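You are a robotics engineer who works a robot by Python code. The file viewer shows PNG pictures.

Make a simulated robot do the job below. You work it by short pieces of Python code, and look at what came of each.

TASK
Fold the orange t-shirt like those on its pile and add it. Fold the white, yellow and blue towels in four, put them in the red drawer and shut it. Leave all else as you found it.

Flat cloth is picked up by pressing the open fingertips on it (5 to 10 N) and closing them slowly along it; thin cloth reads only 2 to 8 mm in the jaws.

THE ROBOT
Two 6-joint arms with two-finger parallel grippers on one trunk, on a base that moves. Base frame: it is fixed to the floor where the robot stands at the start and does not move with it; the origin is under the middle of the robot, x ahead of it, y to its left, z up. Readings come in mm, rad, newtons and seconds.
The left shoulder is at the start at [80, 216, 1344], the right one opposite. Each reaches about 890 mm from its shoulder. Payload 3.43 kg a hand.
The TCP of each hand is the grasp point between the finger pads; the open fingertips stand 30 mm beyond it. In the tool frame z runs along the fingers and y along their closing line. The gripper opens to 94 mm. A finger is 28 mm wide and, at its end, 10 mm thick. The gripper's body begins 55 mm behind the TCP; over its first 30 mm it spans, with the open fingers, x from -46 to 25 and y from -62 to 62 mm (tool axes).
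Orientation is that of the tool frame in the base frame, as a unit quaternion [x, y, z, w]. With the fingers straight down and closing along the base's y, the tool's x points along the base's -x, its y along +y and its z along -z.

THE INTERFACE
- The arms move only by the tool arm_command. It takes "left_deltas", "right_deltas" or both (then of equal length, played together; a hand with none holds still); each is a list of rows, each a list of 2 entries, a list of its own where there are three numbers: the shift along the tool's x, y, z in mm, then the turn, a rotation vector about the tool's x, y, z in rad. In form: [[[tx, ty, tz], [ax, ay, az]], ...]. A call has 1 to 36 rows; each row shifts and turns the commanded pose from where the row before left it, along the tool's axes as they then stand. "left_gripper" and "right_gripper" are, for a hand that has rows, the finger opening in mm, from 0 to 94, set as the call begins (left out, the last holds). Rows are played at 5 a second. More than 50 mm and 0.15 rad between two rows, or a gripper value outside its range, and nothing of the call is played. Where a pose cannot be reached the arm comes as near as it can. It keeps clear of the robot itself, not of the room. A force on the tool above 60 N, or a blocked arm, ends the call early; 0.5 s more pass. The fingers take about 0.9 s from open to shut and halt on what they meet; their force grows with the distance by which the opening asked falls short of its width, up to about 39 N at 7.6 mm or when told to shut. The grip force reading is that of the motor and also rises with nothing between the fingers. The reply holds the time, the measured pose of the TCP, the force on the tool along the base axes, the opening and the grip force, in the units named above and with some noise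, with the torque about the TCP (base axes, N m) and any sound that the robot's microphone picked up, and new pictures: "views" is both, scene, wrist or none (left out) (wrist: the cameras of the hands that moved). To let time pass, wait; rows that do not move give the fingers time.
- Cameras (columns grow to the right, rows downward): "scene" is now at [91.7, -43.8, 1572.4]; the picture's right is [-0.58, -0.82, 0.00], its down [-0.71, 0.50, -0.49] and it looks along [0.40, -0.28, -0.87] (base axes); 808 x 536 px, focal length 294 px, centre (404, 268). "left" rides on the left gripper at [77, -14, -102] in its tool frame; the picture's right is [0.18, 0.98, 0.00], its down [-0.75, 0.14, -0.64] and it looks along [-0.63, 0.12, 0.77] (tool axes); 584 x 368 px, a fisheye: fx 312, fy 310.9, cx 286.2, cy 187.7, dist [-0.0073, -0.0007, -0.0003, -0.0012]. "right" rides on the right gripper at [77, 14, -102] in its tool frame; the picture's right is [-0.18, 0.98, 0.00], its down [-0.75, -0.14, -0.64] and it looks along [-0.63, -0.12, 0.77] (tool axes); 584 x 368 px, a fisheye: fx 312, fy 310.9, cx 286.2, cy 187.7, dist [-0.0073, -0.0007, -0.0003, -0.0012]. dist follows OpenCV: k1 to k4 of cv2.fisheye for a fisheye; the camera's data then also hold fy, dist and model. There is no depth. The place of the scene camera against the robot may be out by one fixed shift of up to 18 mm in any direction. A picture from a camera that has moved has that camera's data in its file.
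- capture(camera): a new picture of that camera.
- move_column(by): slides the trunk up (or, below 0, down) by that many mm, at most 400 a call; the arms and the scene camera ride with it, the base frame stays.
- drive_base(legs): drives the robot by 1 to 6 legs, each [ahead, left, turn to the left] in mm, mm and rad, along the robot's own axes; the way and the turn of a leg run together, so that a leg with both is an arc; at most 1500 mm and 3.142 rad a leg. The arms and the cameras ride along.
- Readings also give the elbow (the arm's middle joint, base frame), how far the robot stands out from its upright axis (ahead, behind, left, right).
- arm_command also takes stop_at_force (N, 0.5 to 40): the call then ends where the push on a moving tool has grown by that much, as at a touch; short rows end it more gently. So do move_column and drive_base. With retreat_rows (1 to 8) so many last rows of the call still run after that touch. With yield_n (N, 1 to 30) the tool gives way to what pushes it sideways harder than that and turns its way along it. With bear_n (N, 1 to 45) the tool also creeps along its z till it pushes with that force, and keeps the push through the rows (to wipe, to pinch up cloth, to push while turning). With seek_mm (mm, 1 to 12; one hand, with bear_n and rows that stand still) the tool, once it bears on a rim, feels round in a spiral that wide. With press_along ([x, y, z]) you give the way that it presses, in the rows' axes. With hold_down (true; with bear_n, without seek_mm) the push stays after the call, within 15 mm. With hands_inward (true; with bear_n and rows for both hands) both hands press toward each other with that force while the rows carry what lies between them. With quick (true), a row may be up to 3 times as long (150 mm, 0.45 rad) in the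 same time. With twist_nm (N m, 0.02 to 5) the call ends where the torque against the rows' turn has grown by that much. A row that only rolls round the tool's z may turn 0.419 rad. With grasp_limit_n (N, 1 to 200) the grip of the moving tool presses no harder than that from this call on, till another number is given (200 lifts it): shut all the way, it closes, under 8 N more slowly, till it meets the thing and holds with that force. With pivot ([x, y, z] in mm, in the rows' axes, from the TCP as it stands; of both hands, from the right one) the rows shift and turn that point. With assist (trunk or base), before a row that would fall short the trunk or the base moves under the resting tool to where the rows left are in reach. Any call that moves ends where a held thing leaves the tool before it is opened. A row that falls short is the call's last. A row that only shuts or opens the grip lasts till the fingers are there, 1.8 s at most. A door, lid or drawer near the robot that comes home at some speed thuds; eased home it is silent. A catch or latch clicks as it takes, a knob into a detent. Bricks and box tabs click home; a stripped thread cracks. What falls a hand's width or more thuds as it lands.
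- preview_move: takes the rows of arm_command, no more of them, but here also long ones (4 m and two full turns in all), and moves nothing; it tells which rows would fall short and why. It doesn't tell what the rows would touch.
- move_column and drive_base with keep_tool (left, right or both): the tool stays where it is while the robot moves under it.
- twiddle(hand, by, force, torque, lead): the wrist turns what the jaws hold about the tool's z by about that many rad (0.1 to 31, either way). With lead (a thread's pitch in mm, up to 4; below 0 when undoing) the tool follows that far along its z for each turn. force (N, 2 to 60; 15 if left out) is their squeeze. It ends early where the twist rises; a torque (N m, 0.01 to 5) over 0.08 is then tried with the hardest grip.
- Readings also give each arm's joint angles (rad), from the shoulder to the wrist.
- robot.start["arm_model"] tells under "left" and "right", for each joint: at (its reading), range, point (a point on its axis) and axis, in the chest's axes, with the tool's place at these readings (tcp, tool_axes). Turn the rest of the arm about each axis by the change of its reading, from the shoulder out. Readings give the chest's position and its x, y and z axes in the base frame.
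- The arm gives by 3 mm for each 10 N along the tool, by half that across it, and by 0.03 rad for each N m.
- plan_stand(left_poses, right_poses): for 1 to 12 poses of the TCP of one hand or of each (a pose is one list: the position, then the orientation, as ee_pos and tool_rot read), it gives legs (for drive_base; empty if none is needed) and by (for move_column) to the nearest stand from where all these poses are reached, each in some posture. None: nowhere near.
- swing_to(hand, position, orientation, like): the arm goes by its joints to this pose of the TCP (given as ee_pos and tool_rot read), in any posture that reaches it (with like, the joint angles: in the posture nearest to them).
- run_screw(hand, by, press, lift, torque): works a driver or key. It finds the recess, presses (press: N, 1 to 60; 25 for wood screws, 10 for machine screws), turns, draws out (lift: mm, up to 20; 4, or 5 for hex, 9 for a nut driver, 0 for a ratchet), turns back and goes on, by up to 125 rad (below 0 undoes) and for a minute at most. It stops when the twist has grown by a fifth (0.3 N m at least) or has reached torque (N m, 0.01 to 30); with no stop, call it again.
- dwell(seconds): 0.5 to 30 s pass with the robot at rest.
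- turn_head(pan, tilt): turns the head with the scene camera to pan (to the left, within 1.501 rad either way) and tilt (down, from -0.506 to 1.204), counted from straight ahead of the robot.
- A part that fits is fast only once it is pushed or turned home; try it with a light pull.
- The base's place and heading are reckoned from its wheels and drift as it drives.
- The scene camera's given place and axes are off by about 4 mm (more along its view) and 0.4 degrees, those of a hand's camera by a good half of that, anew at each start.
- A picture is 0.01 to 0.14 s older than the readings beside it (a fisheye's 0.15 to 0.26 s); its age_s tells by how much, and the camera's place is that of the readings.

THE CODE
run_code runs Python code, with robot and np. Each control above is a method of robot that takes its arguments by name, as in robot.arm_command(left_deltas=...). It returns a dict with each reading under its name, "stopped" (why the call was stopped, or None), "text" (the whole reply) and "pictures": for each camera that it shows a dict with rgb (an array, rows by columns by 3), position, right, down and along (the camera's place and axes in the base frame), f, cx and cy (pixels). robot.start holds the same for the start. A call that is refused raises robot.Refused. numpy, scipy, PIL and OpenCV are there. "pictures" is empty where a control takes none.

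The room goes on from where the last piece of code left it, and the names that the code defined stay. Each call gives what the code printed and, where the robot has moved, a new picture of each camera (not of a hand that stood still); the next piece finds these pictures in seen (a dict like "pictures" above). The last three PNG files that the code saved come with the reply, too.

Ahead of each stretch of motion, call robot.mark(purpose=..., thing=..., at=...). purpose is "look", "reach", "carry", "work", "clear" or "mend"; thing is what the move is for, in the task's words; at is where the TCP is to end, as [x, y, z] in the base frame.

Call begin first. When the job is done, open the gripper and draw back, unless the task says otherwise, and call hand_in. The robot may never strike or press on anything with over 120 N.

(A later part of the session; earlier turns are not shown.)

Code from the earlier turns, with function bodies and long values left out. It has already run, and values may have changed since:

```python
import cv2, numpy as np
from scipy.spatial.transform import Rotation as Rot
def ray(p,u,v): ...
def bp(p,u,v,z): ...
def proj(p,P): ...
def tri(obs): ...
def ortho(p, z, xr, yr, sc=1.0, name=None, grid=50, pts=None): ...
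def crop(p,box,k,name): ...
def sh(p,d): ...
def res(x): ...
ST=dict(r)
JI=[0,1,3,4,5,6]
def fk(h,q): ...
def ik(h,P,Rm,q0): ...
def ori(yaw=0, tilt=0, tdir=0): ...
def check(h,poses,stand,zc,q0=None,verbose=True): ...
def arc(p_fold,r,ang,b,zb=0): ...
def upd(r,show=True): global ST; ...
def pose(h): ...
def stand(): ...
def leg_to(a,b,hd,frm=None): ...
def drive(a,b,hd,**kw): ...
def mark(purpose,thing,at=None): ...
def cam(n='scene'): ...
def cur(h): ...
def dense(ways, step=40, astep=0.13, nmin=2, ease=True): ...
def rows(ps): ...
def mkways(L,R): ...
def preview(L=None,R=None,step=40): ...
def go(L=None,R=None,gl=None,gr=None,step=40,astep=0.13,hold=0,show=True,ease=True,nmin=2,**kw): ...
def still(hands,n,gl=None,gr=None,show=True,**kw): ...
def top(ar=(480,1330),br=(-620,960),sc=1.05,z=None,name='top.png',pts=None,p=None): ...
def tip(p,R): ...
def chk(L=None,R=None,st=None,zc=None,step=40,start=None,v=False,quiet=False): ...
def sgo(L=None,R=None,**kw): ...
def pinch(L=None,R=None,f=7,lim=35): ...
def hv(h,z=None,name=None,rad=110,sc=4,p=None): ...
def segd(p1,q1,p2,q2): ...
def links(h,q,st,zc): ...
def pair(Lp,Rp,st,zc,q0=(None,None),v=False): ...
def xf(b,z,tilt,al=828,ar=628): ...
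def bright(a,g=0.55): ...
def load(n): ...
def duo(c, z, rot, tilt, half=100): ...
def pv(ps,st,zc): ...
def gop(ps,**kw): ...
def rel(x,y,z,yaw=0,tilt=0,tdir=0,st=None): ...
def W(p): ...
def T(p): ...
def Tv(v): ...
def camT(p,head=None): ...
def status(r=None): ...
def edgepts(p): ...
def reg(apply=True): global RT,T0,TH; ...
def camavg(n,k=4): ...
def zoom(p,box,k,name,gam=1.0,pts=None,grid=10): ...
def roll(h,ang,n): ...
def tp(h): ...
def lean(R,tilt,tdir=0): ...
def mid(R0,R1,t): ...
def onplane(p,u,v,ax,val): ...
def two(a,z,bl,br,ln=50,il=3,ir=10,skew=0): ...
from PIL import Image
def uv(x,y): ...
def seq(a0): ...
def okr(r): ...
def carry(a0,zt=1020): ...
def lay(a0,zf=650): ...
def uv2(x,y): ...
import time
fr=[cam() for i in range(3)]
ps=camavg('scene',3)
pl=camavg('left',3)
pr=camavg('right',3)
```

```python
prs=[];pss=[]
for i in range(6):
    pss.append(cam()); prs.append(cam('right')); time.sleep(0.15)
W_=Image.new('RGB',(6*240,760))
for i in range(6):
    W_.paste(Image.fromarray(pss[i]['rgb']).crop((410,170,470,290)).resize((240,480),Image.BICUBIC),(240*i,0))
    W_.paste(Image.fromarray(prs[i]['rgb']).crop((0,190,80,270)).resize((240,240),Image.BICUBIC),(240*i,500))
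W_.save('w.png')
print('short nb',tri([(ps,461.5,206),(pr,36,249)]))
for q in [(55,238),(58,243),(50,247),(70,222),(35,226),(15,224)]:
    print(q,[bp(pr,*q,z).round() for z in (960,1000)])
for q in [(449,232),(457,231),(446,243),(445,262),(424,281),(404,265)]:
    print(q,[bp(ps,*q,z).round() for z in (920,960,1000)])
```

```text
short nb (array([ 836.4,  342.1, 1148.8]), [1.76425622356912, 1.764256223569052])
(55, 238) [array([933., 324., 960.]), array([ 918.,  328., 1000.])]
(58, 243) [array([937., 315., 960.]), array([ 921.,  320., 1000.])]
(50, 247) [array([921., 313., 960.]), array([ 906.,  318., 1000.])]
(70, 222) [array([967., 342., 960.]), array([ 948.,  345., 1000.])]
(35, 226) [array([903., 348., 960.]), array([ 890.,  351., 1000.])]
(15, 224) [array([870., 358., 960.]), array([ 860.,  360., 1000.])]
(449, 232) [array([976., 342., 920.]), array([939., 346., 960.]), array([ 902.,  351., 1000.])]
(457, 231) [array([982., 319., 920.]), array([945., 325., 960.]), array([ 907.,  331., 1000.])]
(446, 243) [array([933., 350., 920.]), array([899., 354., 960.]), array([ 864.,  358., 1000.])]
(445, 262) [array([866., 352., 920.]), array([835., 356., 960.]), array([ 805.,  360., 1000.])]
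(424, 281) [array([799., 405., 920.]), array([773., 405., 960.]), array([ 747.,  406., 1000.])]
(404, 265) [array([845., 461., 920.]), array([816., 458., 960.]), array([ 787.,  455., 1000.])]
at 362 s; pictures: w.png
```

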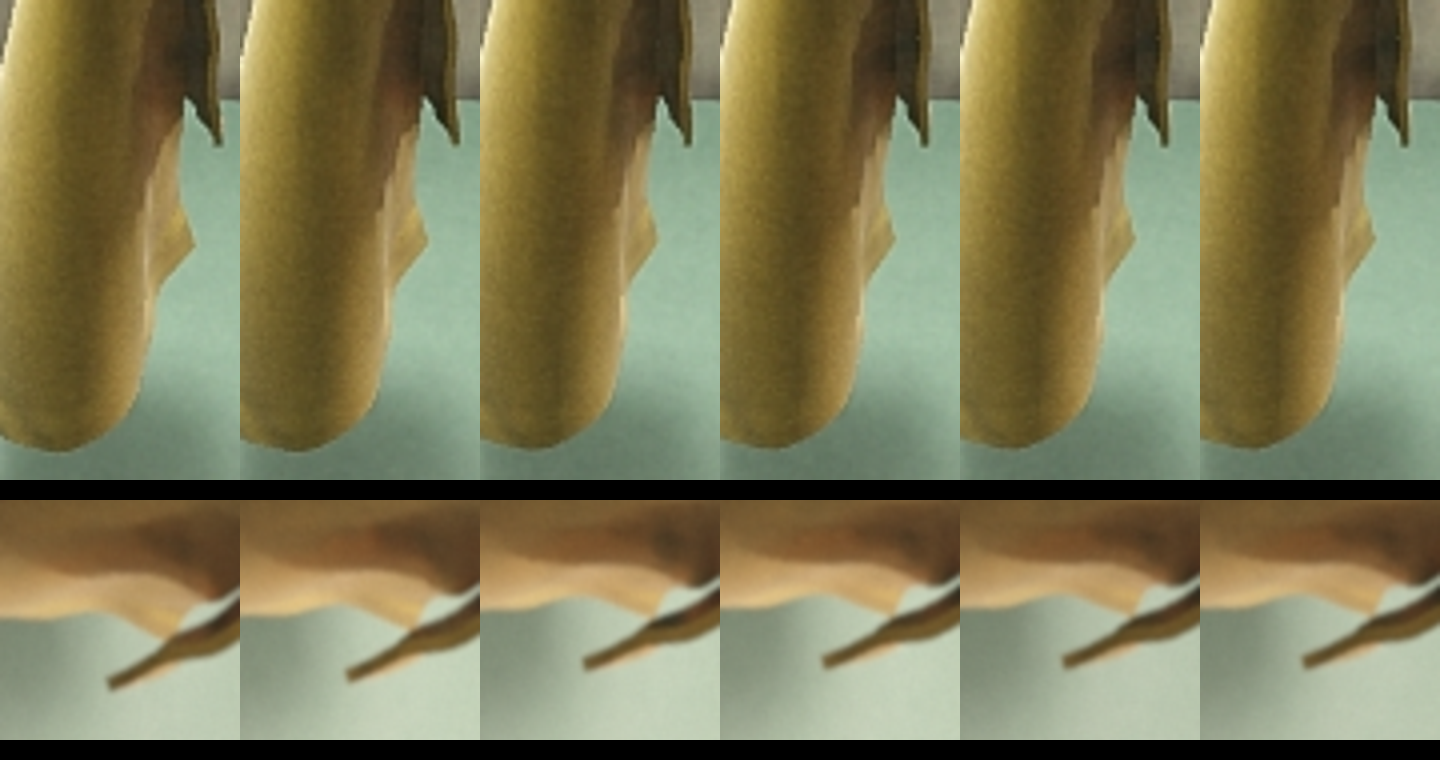

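```python
st=stand(); zc=1330
def hangR(phi,dep,rho=0):
    # tool azimuth phi, depression dep, camera on its left side, extra clockwise roll rho
    return lean(ori(phi-90,0,0),90-dep,phi)*Rot.from_euler('z',rho,degrees=True)
print((hangR(36,15).inv()*pose('right')[1]).as_rotvec()*57.3)
res=[]
qR0=ST['right_joint angles']
for aR in (860,900,940):
  for bR in (380,440,500,560):
    for phi in (-30,-45,-60,-75):
      Rp_=tip((aR,bR,1378),hangR(phi,8))
      o=check('right',[tip(((aR+885)/2,(bR+390)/2,1378),hangR((phi+36)/2,10)),Rp_],st,zc,qR0,False)[-1]
      if o[0]>1: continue
      d=phi-36; c=np.array([aR,bR,975.])+Rot.from_euler('z',d,degrees=True).apply([45,-62,0]); ideal=-35+d+180
      for mis in (10,25):
        fl=ideal-mis; u=np.array([np.cos(np.radians(fl)),np.sin(np.radians(fl)),0])
        Ls=[tip(c-50*u,ori(fl,78,fl)),tip(c+32*u,ori(fl,78,fl))]
        ol=check('left',Ls,st,zc,None,False)
        if max(x[0] for x in ol)>1: continue
        B=links('right',o[1],st,zc); cl=min(segd(x[0],x[1],y[0],y[1])-x[2]-y[2] for q_ in ol for x in links('left',q_[1],st,zc) for y in B)
        res.append((round(cl),aR,bR,phi,fl,mis,np.round(o[1][JI],2),np.round(ol[0][1][JI],2)))
for r_ in sorted(res,key=lambda x:-x[0])[:30]: print(r_)
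```

```text
[-0.1  0.2 10.1]
(153, 940, 440, -60, 24, 25, array([-0.8,  1.3,  0.9, -1.6, -1.9,  2.6]), array([-0.9,  0.2,  1.7, -1.3, -1.4,  1.3]))
(146, 900, 500, -60, 24, 25, array([-0.9,  1.4,  0.7, -1.6, -2. ,  2.7]), array([-0.9, -0. ,  1.9, -1.3, -1.4,  1.2]))
(135, 900, 500, -60, 39, 10, array([-0.9,  1.4,  0.7, -1.6, -2. ,  2.7]), array([-0.9,  0.2,  1.7, -1.4, -1.7,  1.3]))
(133, 940, 560, -45, 39, 25, array([-0.9,  1.5,  0.4, -1.5, -1.8,  2.8]), array([-0.8,  0.2,  1.7, -1.3, -1.5,  1.3]))
(131, 860, 500, -60, 24, 25, array([-0.9,  1.3,  0.9, -1.7, -2. ,  2.5]), array([-1. , -0.1,  2. , -1.3, -1.5,  1.2]))
(128, 940, 440, -60, 39, 10, array([-0.8,  1.3,  0.9, -1.6, -1.9,  2.6]), array([-0.9,  0.4,  1.4, -1.4, -1.6,  1.4]))
(125, 900, 440, -60, 24, 25, array([-0.8,  1.2,  1.1, -1.7, -1.9,  2.4]), array([-1. ,  0.1,  1.8, -1.3, -1.5,  1.3]))
(118, 860, 500, -60, 39, 10, array([-0.9,  1.3,  0.9, -1.7, -2. ,  2.5]), array([-1. ,  0.1,  1.8, -1.4, -1.7,  1.3]))
(118, 940, 560, -45, 54, 10, array([-0.9,  1.5,  0.4, -1.5, -1.8,  2.8]), array([-0.8,  0.4,  1.4, -1.4, -1.7,  1.4]))
(117, 900, 440, -60, 39, 10, array([-0.8,  1.2,  1.1, -1.7, -1.9,  2.4]), array([-1. ,  0.3,  1.5, -1.4, -1.7,  1.4]))
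(108, 900, 560, -45, 39, 25, array([-1. ,  1.3,  0.8, -1.6, -1.8,  2.6]), array([-0.8,  0.1,  1.8, -1.4, -1.6,  1.3]))
(107, 940, 380, -60, 24, 25, array([-0.7,  1.2,  1.2, -1.6, -1.8,  2.4]), array([-1. ,  0.3,  1.5, -1.3, -1.5,  1.3]))
(106, 860, 440, -60, 39, 10, array([-0.9,  1.1,  1.2, -1.7, -1.9,  2.3]), array([-1.1,  0.2,  1.6, -1.4, -1.8,  1.4]))
(106, 940, 500, -45, 39, 25, array([-0.9,  1.2,  1. , -1.5, -1.7,  2.5]), array([-0.9,  0.3,  1.5, -1.4, -1.6,  1.4]))
(104, 860, 440, -60, 24, 25, array([-0.9,  1.1,  1.2, -1.7, -1.9,  2.3]), array([-1.1,  0. ,  1.8, -1.4, -1.6,  1.3]))
(96, 900, 500, -45, 39, 25, array([-0.9,  1.2,  1.2, -1.6, -1.8,  2.4]), array([-0.9,  0.2,  1.6, -1.4, -1.7,  1.3]))
(94, 940, 380, -60, 39, 10, array([-0.7,  1.2,  1.2, -1.6, -1.8,  2.4]), array([-1. ,  0.5,  1.1, -1.4, -1.7,  1.5]))
(93, 860, 560, -45, 39, 25, array([-1. ,  1.2,  1. , -1.6, -1.9,  2.5]), array([-0.9,  0. ,  1.8, -1.4, -1.7,  1.3]))
(91, 900, 380, -60, 24, 25, array([-0.8,  1.1,  1.3, -1.7, -1.8,  2.3]), array([-1.1,  0.2,  1.6, -1.4, -1.6,  1.3]))
(89, 900, 560, -45, 54, 10, array([-1. ,  1.3,  0.8, -1.6, -1.8,  2.6]), array([-0.8,  0.3,  1.5, -1.4, -1.8,  1.4]))
(87, 860, 500, -45, 39, 25, array([-1. ,  1.1,  1.3, -1.6, -1.8,  2.3]), array([-1. ,  0.1,  1.7, -1.4, -1.7,  1.3]))
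(84, 900, 380, -60, 39, 10, array([-0.8,  1.1,  1.3, -1.7, -1.8,  2.3]), array([-1.1,  0.5,  1.2, -1.4, -1.8,  1.5]))
(80, 860, 380, -60, 24, 25, array([-0.8,  1. ,  1.5, -1.7, -1.9,  2.2]), array([-1.2,  0.2,  1.6, -1.4, -1.6,  1.3]))
(79, 940, 440, -45, 39, 25, array([-0.8,  1.1,  1.3, -1.5, -1.7,  2.3]), array([-0.9,  0.4,  1.3, -1.4, -1.6,  1.4]))
(76, 860, 380, -60, 39, 10, array([-0.8,  1. ,  1.5, -1.7, -1.9,  2.2]), array([-1.1,  0.4,  1.3, -1.4, -1.9,  1.5]))
(72, 860, 560, -45, 54, 10, array([-1. ,  1.2,  1. , -1.6, -1.9,  2.5]), array([-0.9,  0.2,  1.6, -1.4, -1.9,  1.4]))
(71, 900, 440, -45, 39, 25, array([-0.9,  1.1,  1.4, -1.5, -1.7,  2.2]), array([-1. ,  0.3,  1.4, -1.4, -1.7,  1.4]))
(70, 940, 500, -45, 54, 10, array([-0.9,  1.2,  1. , -1.5, -1.7,  2.5]), array([-0.8,  0.5,  1.2, -1.4, -1.8,  1.5]))
(63, 860, 440, -45, 39, 25, array([-0.9,  1. ,  1.6, -1.6, -1.8,  2.2]), array([-1.1,  0.3,  1.5, -1.4, -1.8,  1.4]))
(60, 900, 500, -45, 54, 10, array([-0.9,  1.2,  1.2, -1.6, -1.8,  2.4]), array([-0.9,  0.4,  1.3, -1.4, -1.9,  1.5]))
at 362 s; pictures: none, as the robot has not moved
```

```python
Rs_=[tip((895,400,1378),hangR(12,13,10)),tip((910,413,1378),hangR(-12,11,10)),tip((925,426,1378),hangR(-36,9,10)),tip((940,440,1378),hangR(-60,8,10))]
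Ls_=[tip((820,590,1000),ori(-55,82,-55)),tip((790,530,998),ori(-28,80,-28)),tip((790,440,995),ori(0,79,0)),tip((815,372,992),ori(27,78,27))]
pair(Ls_,Rs_,stand(),1330,q0=(ST['left_joint angles'],ST['right_joint angles']),v=True); preview(Ls_,Rs_)
preview(Ls_+[tip((903,417,985),ori(27,78,27))],Rs_+[Rs_[-1]])
```

```text
err 0 0 clear 257 [ 0.49  0.02  1.87  1.4  -1.5  -1.24] [-0.51  0.84  2.26 -0.3  -1.76  1.76] elb [410. 634. 968.] [ 627.  327. 1115.]
 err 0 0 clear 112 [ 0.11 -0.38  2.25  0.94 -0.76 -0.9 ] [-0.73  0.87  2.01 -0.91 -1.61  1.95] elb [273. 603. 979.] [ 596.  383. 1126.]
 err 0 0 clear 28 [-0.75 -0.26  2.16 -1.01 -0.91  0.95] [-0.8   1.    1.57 -1.37 -1.63  2.31] elb [331. 652. 970.] [ 597.  417. 1167.]
 err 0 0 clear 154 [-0.97  0.2   1.68 -1.33 -1.51  1.25] [-0.79  1.3   0.86 -1.6  -1.87  2.75] elb [432. 526. 982.] [ 623.  438. 1267.]
16 rows: every row is in reach
18 rows: every row is in reach
at 362 s; pictures: scene
```

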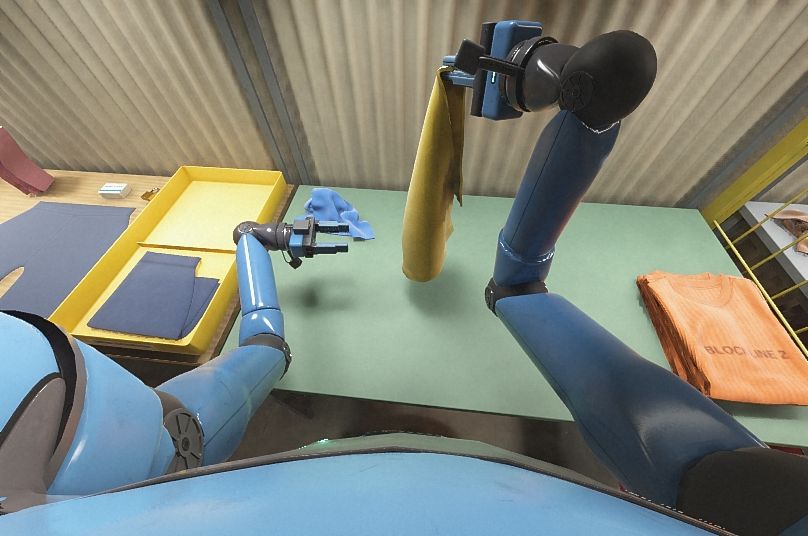

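```python
Rs2=Rs_+[Rs_[-1]]
Ls2=[tip((840,600,1000),ori(-62,82,-62)),tip((820,580,999),ori(-42,81,-42)),tip((812,535,997),ori(-22,80,-22)),tip((808,450,995),ori(2,79,2)),tip((815,372,990),ori(27,78,27))]
d=dense(mkways(Ls2,Rs2),40); o=pair(d['left'],d['right'],stand(),1330,q0=(ST['left_joint angles'],ST['right_joint angles'])); print(o[:,2].round())
assert o[:,2].min()>55
okr(sgo(Ls2,Rs2,gl=66,astep=0.11))
time.sleep(2.5)
```

```text
[309. 305. 295. 276. 255. 235. 220. 195. 170. 147. 127. 115.  97. 100. 126. 129. 139. 151. 155.]
18 rows: every row is in reach
  l [789.7 358.4 995.9] tip [815.8 371.8 989.8] z-ax [ 0.87  0.45 -0.2 ] F [1.3 0.6 0.1] open 66.0 gf 0.0
  r [ 924.9  465.9 1382.8] tip [ 939.9  440.2 1378.5] z-ax [ 0.5  -0.86 -0.14] F [-1.3 -0.8 -1.4] open 6.6 gf 29.6
  t 367.3 stand [291.3 398.8  -0.1] chest z 1330.1 stopped: None
  rows 21 err {'l': array([ 0.8, -0.2, -0.3]), 'r': array([-0.2,  0.2,  0.6])}
   ["left joints allow a turn about the tool's z of: [4.189, -1.745]", "right joints allow a turn about the tool's z of: [0.175, -5.76]"]
at 367 s; pictures: scene, right, left
```

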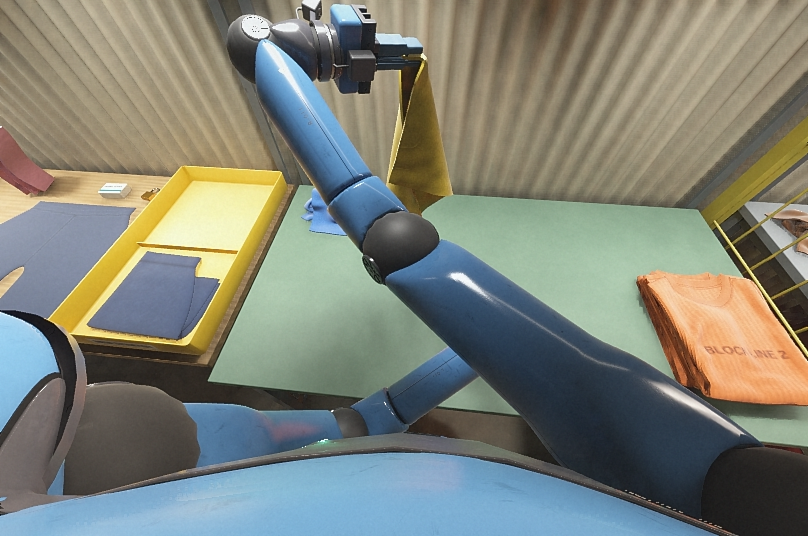

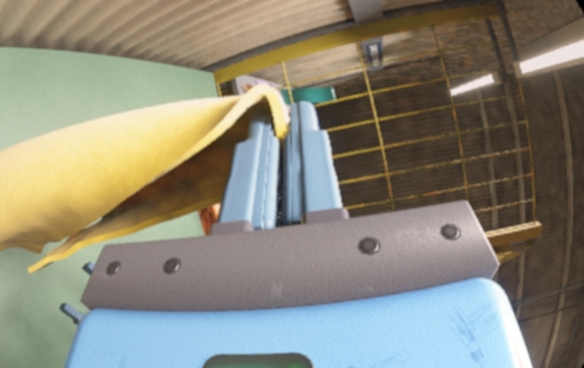

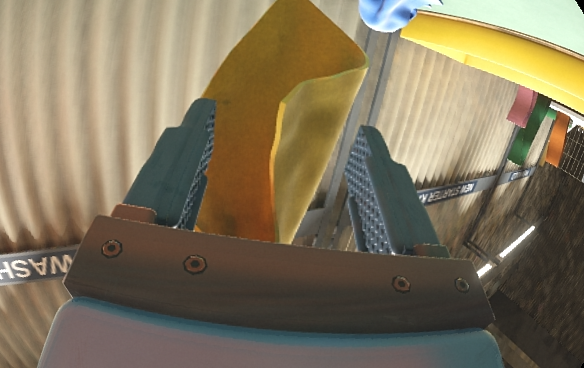

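```python
time.sleep(2)
ps=cam(); pl=cam('left'); pr=cam('right')
zoom(ps,(340,60,520,340),4,'z.png',gam=0.8)
zoom(pl,(150,0,430,240),4,'lz.png',gam=0.9)
zoom(pr,(0,100,240,290),4.5,'rz.png',gam=0.8)
```

```text
at 370 s; pictures: z.png, lz.png, rz.png
```

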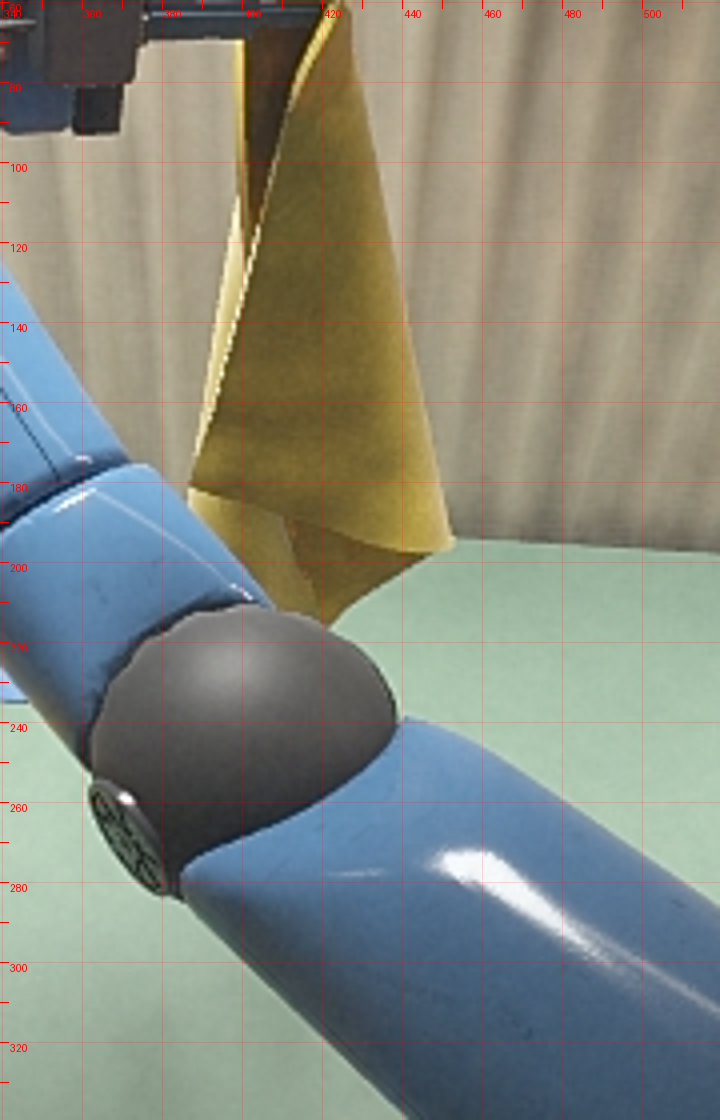

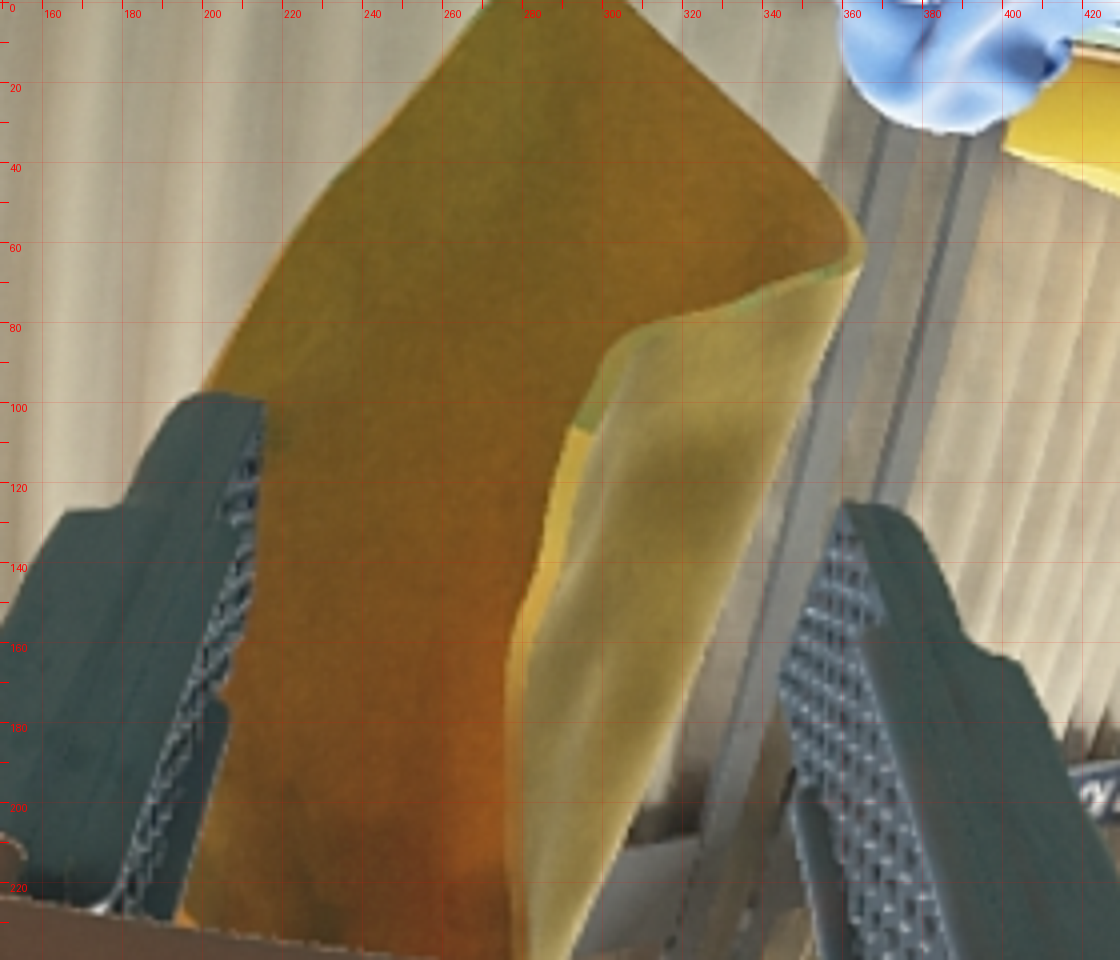

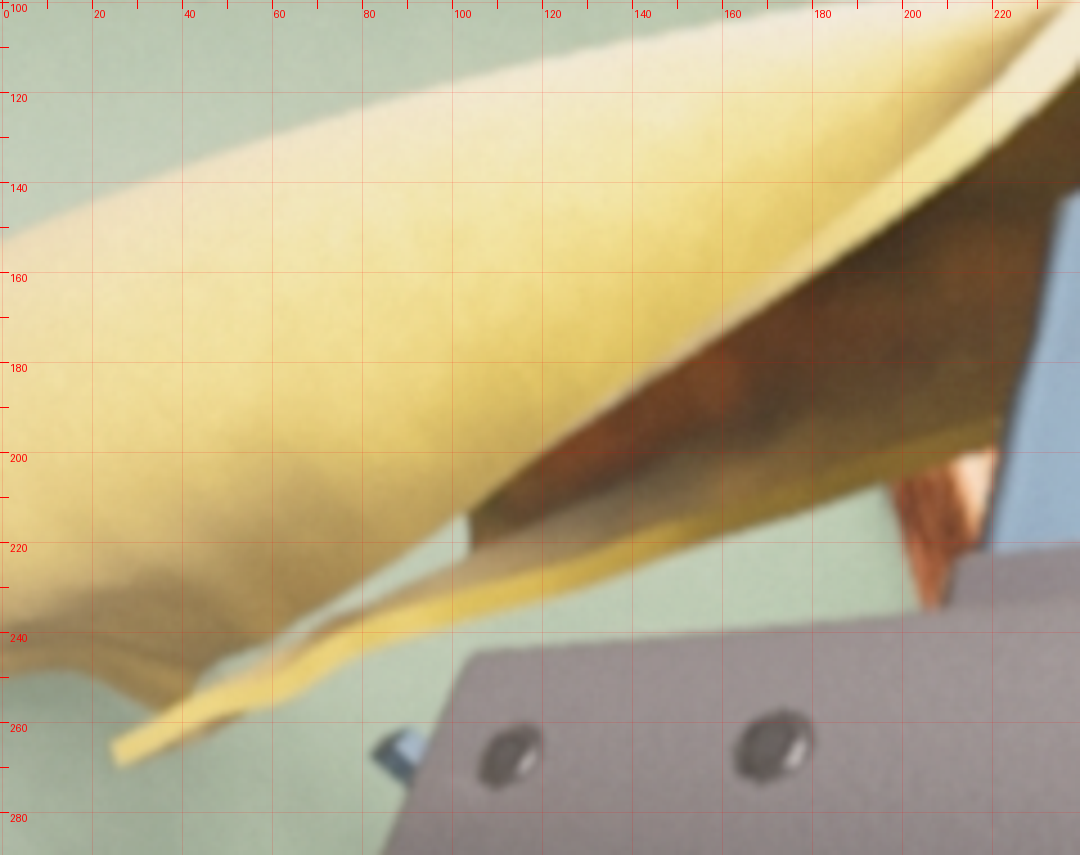

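```python
for q in [(40,258),(38,260),(42,256)]:
    print(tri([(pl,295,107),(pr,*q)]))
print('bend',tri([(pl,305,84),(pr,15,249)]))
P,Rl=pose('left'); M=Rl.as_matrix()
X=tri([(pl,295,107),(pr,40,258)])[0]; print('in tool',M.T@(X-tp('left')),'dist to R',np.linalg.norm(X-tp('right')))
for i in range(4):
    q=cam('left'); a_=q['rgb'][112:118,270:320].astype(float).mean(0); print(270+int(np.argmax(a_[:,0]+a_[:,1])),end=' '); time.sleep(.2)
```

```text
(array([876.2, 410.1, 990.8]), [2.3734019672215787, 2.373401967221511])
(array([875.7, 412.3, 990.3]), [0.26144280082993004, 0.26144280082986127])
(array([876.7, 408.1, 991.3]), [4.487443929016739, 4.487443929016764])
bend (array([901.4, 435.7, 977.2]), [1.032984660302325, 1.0329846603022421])
in tool [-15.3   6.7  69.5] dist to R 394.03162335642673
292 293 292 293
at 370 s; pictures: none, as the robot has not moved
```

```python
Rc=ori(37,84,37)
w=[tip((856,397,995),ori(34,82,34)),tip((901,433,996),Rc)]
okr(sgo(L=w,gl=52,step=26))
still(['left'],4,gl=0,grasp_limit_n=30)
```

```text
6 rows: every row is in reach
  l [877.5 416.4 998.2] tip [901.3 434.5 994.9] z-ax [ 0.79  0.6  -0.11] F [4.4 0.6 0.5] open 52.0 gf 0.0
  r [ 925.2  465.9 1382.7] tip [ 940.1  440.2 1378.4] z-ax [ 0.5  -0.86 -0.14] F [-0.9 -0.2 -0.5] open 6.6 gf 30.1
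  t 371.7 stand [291.3 398.8  -0.1] chest z 1330.1 stopped: None
  rows 6 err {'l': array([ 0.4,  1.3, -0.9])}
   ["left joints allow a turn about the tool's z of: [4.363, -1.571]"]
  l [877.5 415.5 998.9] tip [901.2 433.6 995.5] z-ax [ 0.79  0.6  -0.11] F [ 3.1 -0.6  0.5] open 6.8 gf 32.4
  r [ 925.2  465.9 1382.8] tip [ 940.1  440.2 1378.5] z-ax [ 0.5  -0.86 -0.14] F [-0.7 -0.4 -0.6] open 6.6 gf 29.5
  t 374.4 stand [291.3 398.8  -0.1] chest z 1330.1 stopped: None
   ["left joints allow a turn about the tool's z of: [4.363, -1.571]"]
at 374 s; pictures: scene, left
```

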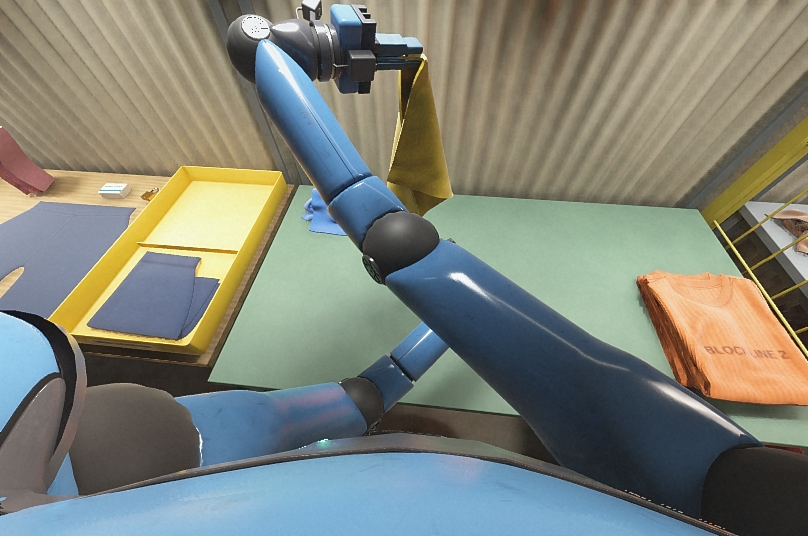

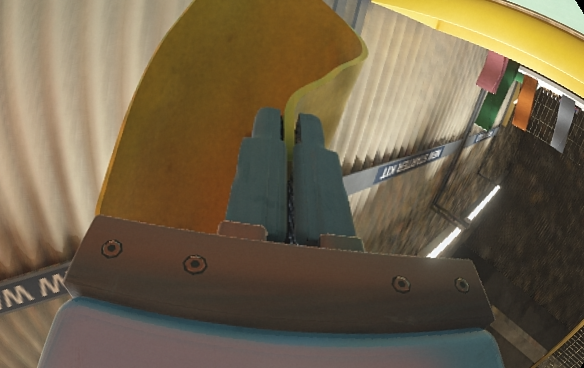

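```python
def twoY(a,z,bl,br,ln,il=12,ir=33,skew=0,dl=0): return tip((a+skew,bl,z),lean(ori(-90,il,-90),ln+dl)),tip((a-skew,br,z),lean(ori(-90,ir,90),ln))
def hl(az,tilt,rho): return ori(az,tilt,az)*Rot.from_euler('z',rho,degrees=True)
Lf,Rf=twoY(785,1085,588,208,62)
print((hl(-14,64,90).inv()*Lf[1]).as_rotvec()*57.3,(hangR(36,23,10).inv()*Rf[1]).as_rotvec()*57.3)
Lw=[tip((880,485,1008),hl(10,83,15)),tip((860,540,1032),hl(-12,81,35)),tip((842,575,1060),hl(-22,77,55)),tip((815,590,1080),hl(-20,70,75)),Lf]
Rw_=[tip((935,435,1378),hangR(-50,8,10)),tip((915,405,1365),hangR(-22,11,10)),tip((885,345,1312),hangR(8,15,10)),tip((840,265,1210),hangR(28,19,12)),Rf]
d=dense(mkways(Lw,Rw_),40); o=pair(d['left'],d['right'],stand(),1330,q0=(ST['left_joint angles'],ST['right_joint angles'])); print(o[:,:3].round().T)
tt=lambda x:x[0]+30*x[1].as_matrix()[:,2]
print([round(float(np.linalg.norm(tt(a_)-tt(b_)))) for a_,b_ in zip(d['left'],d['right'])])
chk(Lw,Rw_); preview(Lw,Rw_)
```

```text
[ 1.3  0.5 -6.5] [0.3 0.3 6. ]
[[  0.   0.   0.   0.   0.   0.   0.   0.   0.   0.   0.   0.   0.   0.   0.   0.   0.   0.   0.   0.  10.  14.]
 [  0.   0.   0.   0.   0.   0.   0.   0.   0.   0.   0.   0.   0.   0.   0.   0.   0.   0.   0.   0.   0.   0.]
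 [136. 142. 134. 115.  93.  73.  57.  55.  72. 101. 131. 162. 191. 228. 268. 285. 297. 309. 315. 315. 315. 315.]]
[385, 384, 382, 381, 379, 377, 374, 370, 367, 364, 360, 355, 349, 345, 343, 343, 347, 352, 359, 368, 376, 380]
l maxerr 14 bad [18, 19] / 20 qmin [-0.75 -0.21  1.43 -1.43 -1.43 -1.72] qmax [ 0.22  0.33  2.57  0.67 -0.55  1.36] elbow zmin 966
r maxerr 0 bad [] / 20 qmin [-0.81 -0.04  0.86 -1.6  -1.87  1.24] qmax [ 0.4   1.3   2.54  0.92 -1.55  2.75] elbow zmin 967
21 rows: left hand would fall short: row 20, 21 (row 20: joint 3 at its end (1 is at the shoulder); short by 9.0 mm and 0.052 rad; the last pose is in reach with the trunk moved by 50.0 mm; with assist the robot looks for a place from which the rows are in reach)
at 376 s; pictures: scene
```

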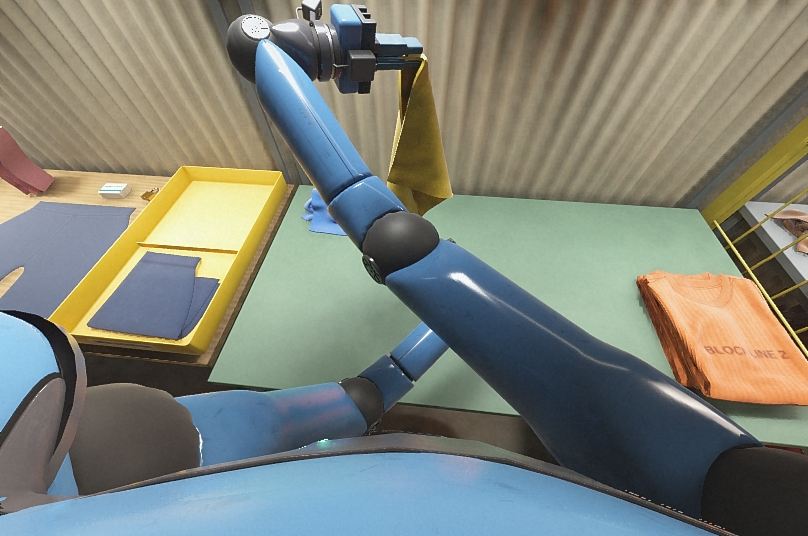

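```python
mark('work','yellow towel',(770,400,1090))
upd(robot.move_column(by=120),False)
Lf,Rf=twoY(775,1075,588,208,55)
Lw=[tip((880,487,1122),hl(8,83,15)),tip((860,545,1135),hl(-15,80,35)),tip((842,578,1140),hl(-24,75,55)),tip((812,590,1120),hl(-21,66,72)),Lf]
Rw_=[tip((937,437,1496),hangR(-53,8,10)),tip((917,408,1470),hangR(-26,11,10)),tip((885,345,1395),hangR(6,16,11)),tip((835,265,1255),hangR(28,22,14)),Rf]
d=dense(mkways(Lw,Rw_),40); o=pair(d['left'],d['right'],stand(),1450,q0=(ST['left_joint angles'],ST['right_joint angles'])); print(o[:,:3].round().T)
print([round(float(np.linalg.norm(tt(a_)-tt(b_)))) for a_,b_ in zip(d['left'],d['right'])])
assert o[:,2].min()>50 and o[:,:2].max()<1
okr(sgo(Lw,Rw_,step=38,astep=0.12))
time.sleep(2)
```

```text
[[  0.   0.   0.   0.   0.   0.   0.   0.   0.   0.   0.   0.   0.   0.   0.   0.   0.   0.   0.   0.   0.   0.   0.   0.   0.]
 [  0.   0.   0.   0.   0.   0.   0.   0.   0.   0.   0.   0.   0.   0.   0.   0.   0.   0.   0.   0.   0.   0.   0.   0.   0.]
 [136. 143. 142. 128. 112.  97.  80.  72.  80. 103. 130. 158. 189. 222. 260. 281. 287. 296. 306. 314. 314. 310. 302. 296. 294.]]
[384, 384, 383, 382, 382, 382, 380, 376, 372, 368, 365, 361, 356, 352, 348, 347, 347, 349, 352, 355, 360, 366, 372, 378, 380]
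24 rows: every row is in reach
  l [ 750.5  594.1 1091.8] tip [ 774.6  587.8 1075. ] z-ax [ 0.8  -0.21 -0.56] F [ 2.4 -1.6  2.1] open 6.4 gf 29.9
  r [ 753.7  192.7 1089.9] tip [ 774.4  209.  1075.5] z-ax [ 0.69  0.54 -0.48] F [ 1.  -2.7  0.9] open 6.6 gf 29.5
  t 383.9 stand [291.3 398.8  -0.1] chest z 1449.7 stopped: None
  rows 26 err {'l': array([-0.4, -0.2, -0. ]), 'r': array([-0.6,  1. ,  0.5])}
   ["left joints allow a turn about the tool's z of: [1.222, -4.712]", "right joints allow a turn about the tool's z of: [1.92, -4.014]"]
at 384 s; pictures: scene, right, left
```

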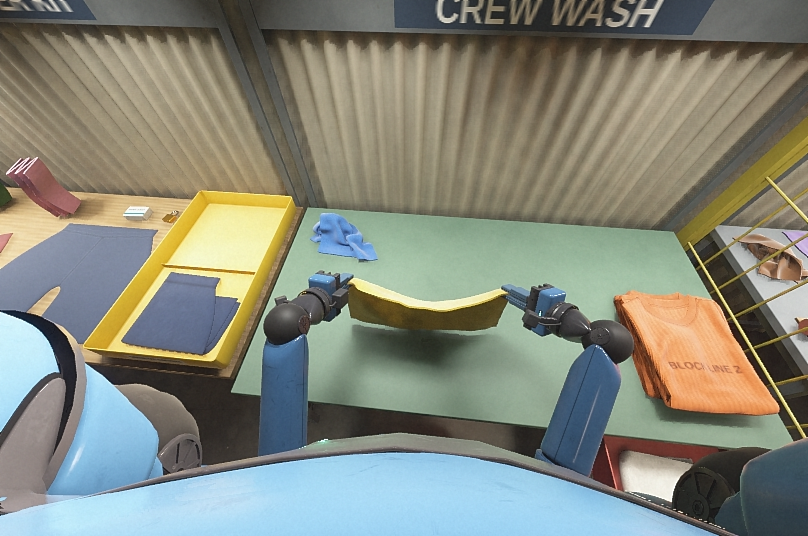

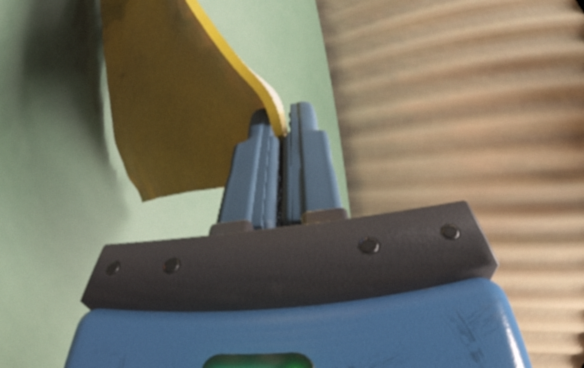

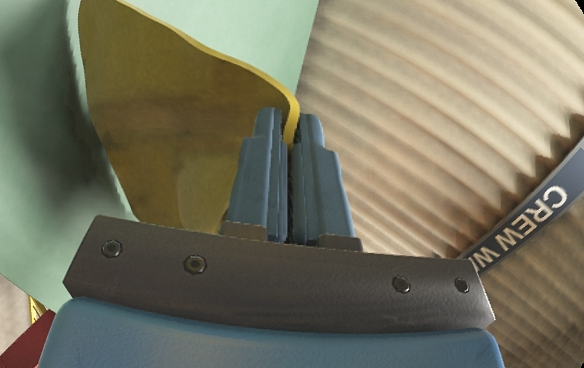

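```python
ps=camavg('scene',4); pl=camavg('left',3); pr=camavg('right',3)
zoom(ps,(330,260,530,350),7,'z.png',gam=0.8)
zoom(ps,(590,420,720,520),8,'z2.png',gam=1.5)
print(tri([(ps,496.5,326),(pr,143,201)]))
print('tips',proj(ps,tp('left')),proj(ps,tp('right')))
```

```text
(array([782. , 176.1, 857. ]), [3.1172443577204145, 3.117244357720307])
tips [350.1 275.4] [505.7 288.1]
at 387 s; pictures: z.png, z2.png
```

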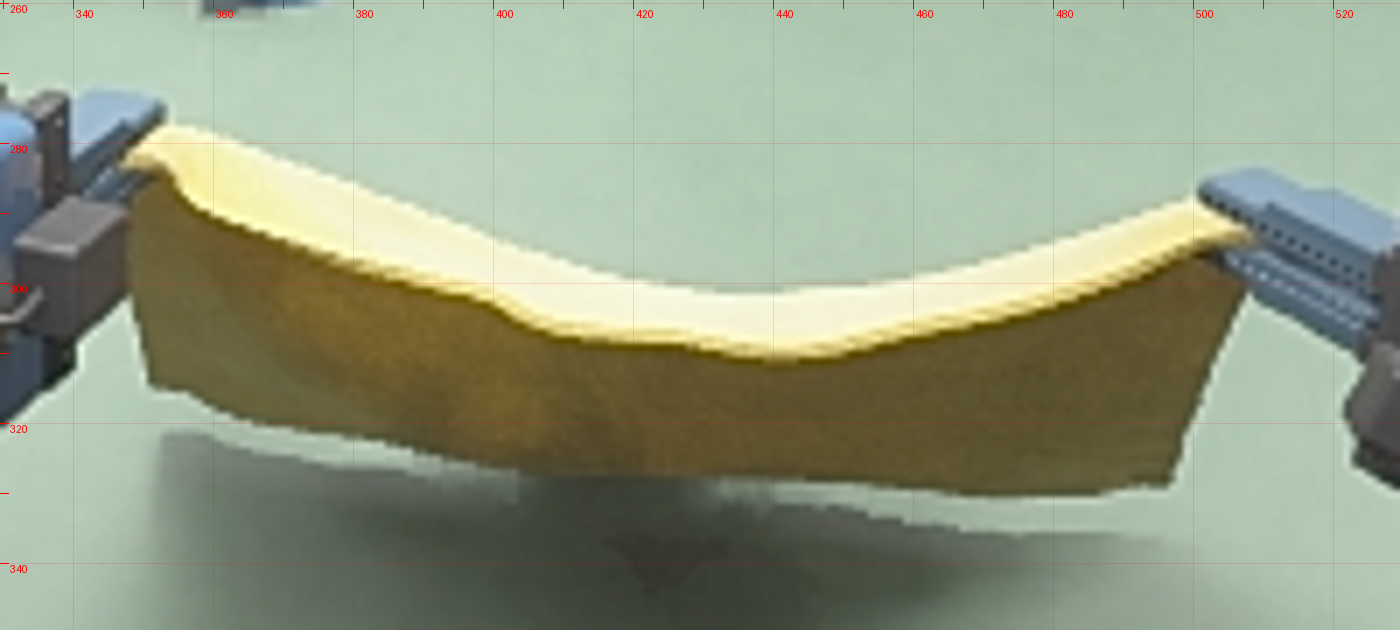

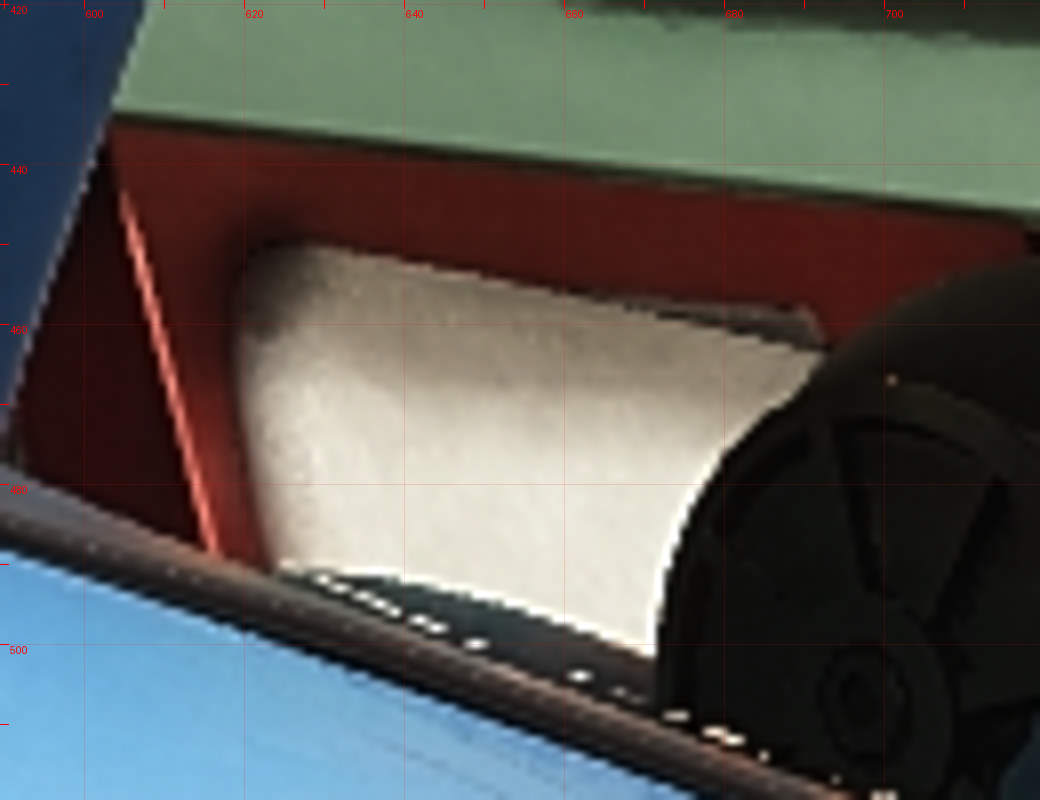

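```python
E=[bp(ps,u,v,857) for u,v in [(351,314.3),(365,319.5),(385,322.5),(403,327),(425,327.5),(450,328.5),(475,330),(496.7,328.5)]]
print(np.round(E)); print('len',sum(np.linalg.norm(E[i+1]-E[i]) for i in range(len(E)-1)))
zoom(pr,(80,0,320,220),4,'rz.png',gam=0.9); zoom(pl,(60,0,330,240),4,'lz.png',gam=0.9)
for q in [(190,0),(215,38),(240,72),(268,105)]: print('R',q,[onplane(pr,*q,1,b_).round() for b_ in (230,260,300)])
for q in [(400,303),(440,311),(470,306),(495,295),(360,290)]: print(q,[bp(ps,*q,z).round() for z in (1085,1060,1040)])
print(tri([(pr,190,0),(ps,470,306)]),tri([(pr,190,0),(ps,478,303)]),tri([(pr,190,0),(ps,460,308)]))
print(tri([(pl,115,0),(ps,400,303)]),tri([(pl,115,0),(ps,420,309)]),tri([(pl,115,0),(ps,385,299)]))
```

```text
[[774. 618. 857.]
 [761. 572. 857.]
 [757. 510. 857.]
 [748. 454. 857.]
 [753. 389. 857.]
 [757. 314. 857.]
 [760. 240. 857.]
 [771. 175. 857.]]
len 446.4434624493547
R (190, 0) [array([ 684.,  230., 1138.]), array([ 714.,  260., 1096.]), array([ 754.,  300., 1040.])]
R (215, 38) [array([ 699.,  230., 1126.]), array([ 744.,  260., 1070.]), array([805., 300., 996.])]
R (240, 72) [array([ 723.,  230., 1106.]), array([ 796.,  260., 1028.]), array([893., 300., 925.])]
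R (268, 105) [array([ 784.,  230., 1059.]), array([924., 260., 930.]), array([1112.,  300.,  757.])]
(400, 303) [array([ 704.,  456., 1085.]), array([ 718.,  458., 1060.]), array([ 729.,  459., 1040.])]
(440, 311) [array([ 693.,  365., 1085.]), array([ 706.,  363., 1060.]), array([ 716.,  361., 1040.])]
(470, 306) [array([ 712.,  298., 1085.]), array([ 726.,  293., 1060.]), array([ 737.,  289., 1040.])]
(495, 295) [array([ 747.,  239., 1085.]), array([ 762.,  232., 1060.]), array([ 774.,  226., 1040.])]
(360, 290) [array([ 730.,  553., 1085.]), array([ 744.,  559., 1060.]), array([ 756.,  564., 1040.])]
(array([ 737.3,  289.7, 1052.3]), [6.195660813237365, 6.1956608132373585]) (array([ 729.5,  276.3, 1072.7]), [0.7404312086659872, 0.7404312086659305]) (array([ 750. ,  308. , 1025.4]), [11.39843816132909, 11.398438161328913])
(array([962.5, 495.1, 563.7]), [22.559148200481147, 22.55914820048096]) (array([1086.7,  405.6,  293.2]), [20.571989279771064, 20.571989279771405]) (array([895.9, 542.7, 706.6]), [22.72871501545904, 22.728715015459162])
at 387 s; pictures: rz.png, lz.png
```

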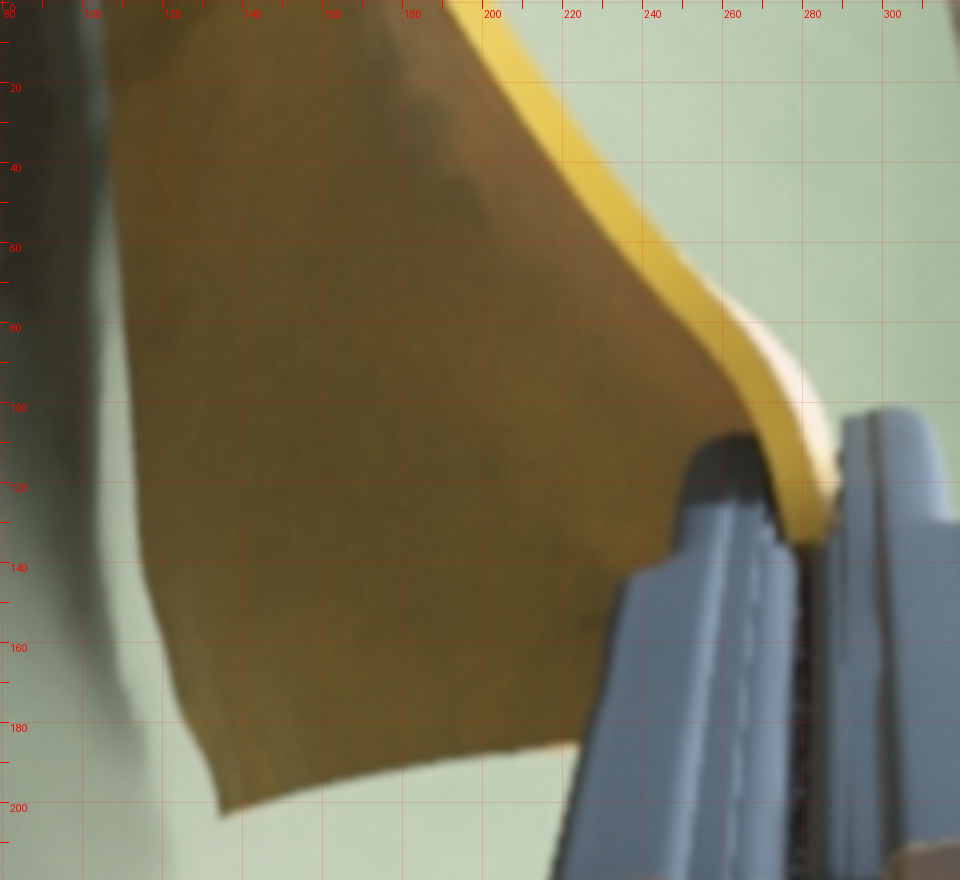

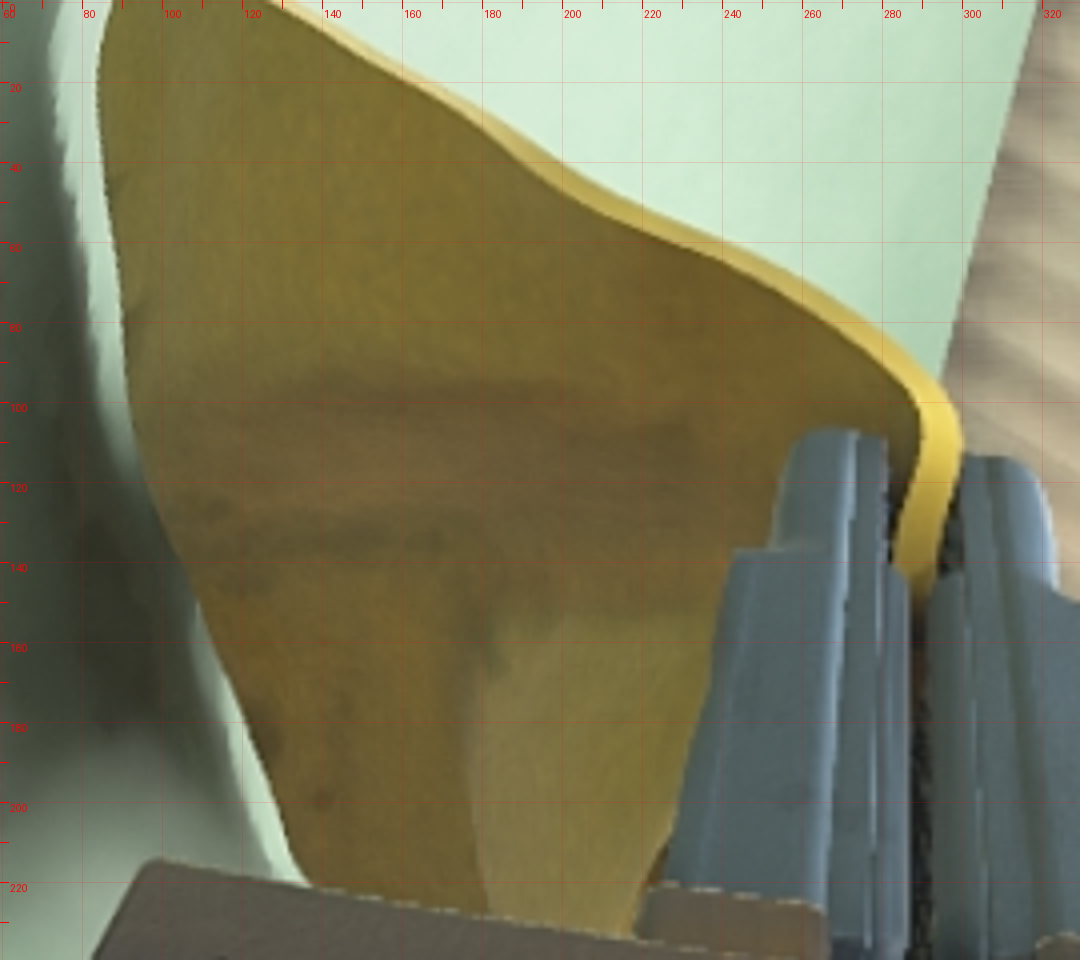

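```python
ps_=[twoY(774,1032,599,202,52),twoY(813,998,601,201,47),twoY(877,955,602,200,43),twoY(920,906,602,200,42),twoY(902,869,602,200,46),twoY(868,850,602,200,49)]
pv(ps_,stand(),1450)
okr(gop(ps_,step=26))
p=top(ar=(650,1050),br=(80,720),sc=2,z=806)
```

```text
err 0 0 clear 288 [ 0.15 -0.34  2.27  0.37 -1.08 -1.85] [ 0.41 -0.22  2.11  0.9  -1.37  0.93] elb [ 286.  601. 1096.] [ 332.  200. 1088.]
 err 0 0 clear 313 [ 0.13 -0.2   2.1   0.34 -1.12 -1.81] [ 0.35 -0.1   1.93  0.84 -1.34  0.98] elb [ 335.  610. 1088.] [ 372.  183. 1086.]
 err 0 0 clear 315 [ 0.11 -0.01  1.81  0.32 -1.09 -1.8 ] [ 0.29  0.09  1.62  0.8  -1.26  0.97] elb [ 404.  618. 1087.] [ 436.  163. 1092.]
 err 0 0 clear 315 [ 0.09  0.11  1.52  0.34 -0.94 -1.84] [ 0.26  0.22  1.3   0.84 -1.12  0.86] elb [ 448.  621. 1094.] [ 483.  153. 1105.]
 err 0 0 clear 315 [ 0.1   0.04  1.45  0.42 -0.75 -1.95] [ 0.28  0.17  1.21  0.95 -1.01  0.67] elb [ 424.  620. 1090.] [ 466.  156. 1100.]
 err 0 0 clear 315 [ 0.11 -0.05  1.47  0.5  -0.64 -2.06] [ 0.31  0.08  1.24  1.03 -0.98  0.54] elb [ 388.  616. 1086.] [ 434.  163. 1092.]
14 rows: every row is in reach
  l [845.5 608.4 869.2] tip [867.7 602.4 849.9] z-ax [ 0.74 -0.2  -0.64] F [ 3.8 -0.7  1.6] open 6.2 gf 30.1
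  r [847.9 183.5 866.1] tip [866.9 199.9 849.6] z-ax [ 0.63  0.55 -0.55] F [ 0.5 -0.7  0.3] open 6.6 gf 29.4
  t 390.1 stand [291.3 398.8  -0.1] chest z 1449.7 stopped: None
  rows 14 err {'l': array([-0.3,  0.2, -0.1]), 'r': array([-1.1, -0.1, -0.4])}
   ["left joints allow a turn about the tool's z of: [0.873, -5.061]", "right joints allow a turn about the tool's z of: [2.443, -3.491]"]
at 390 s; pictures: scene, right, left, top.png
```

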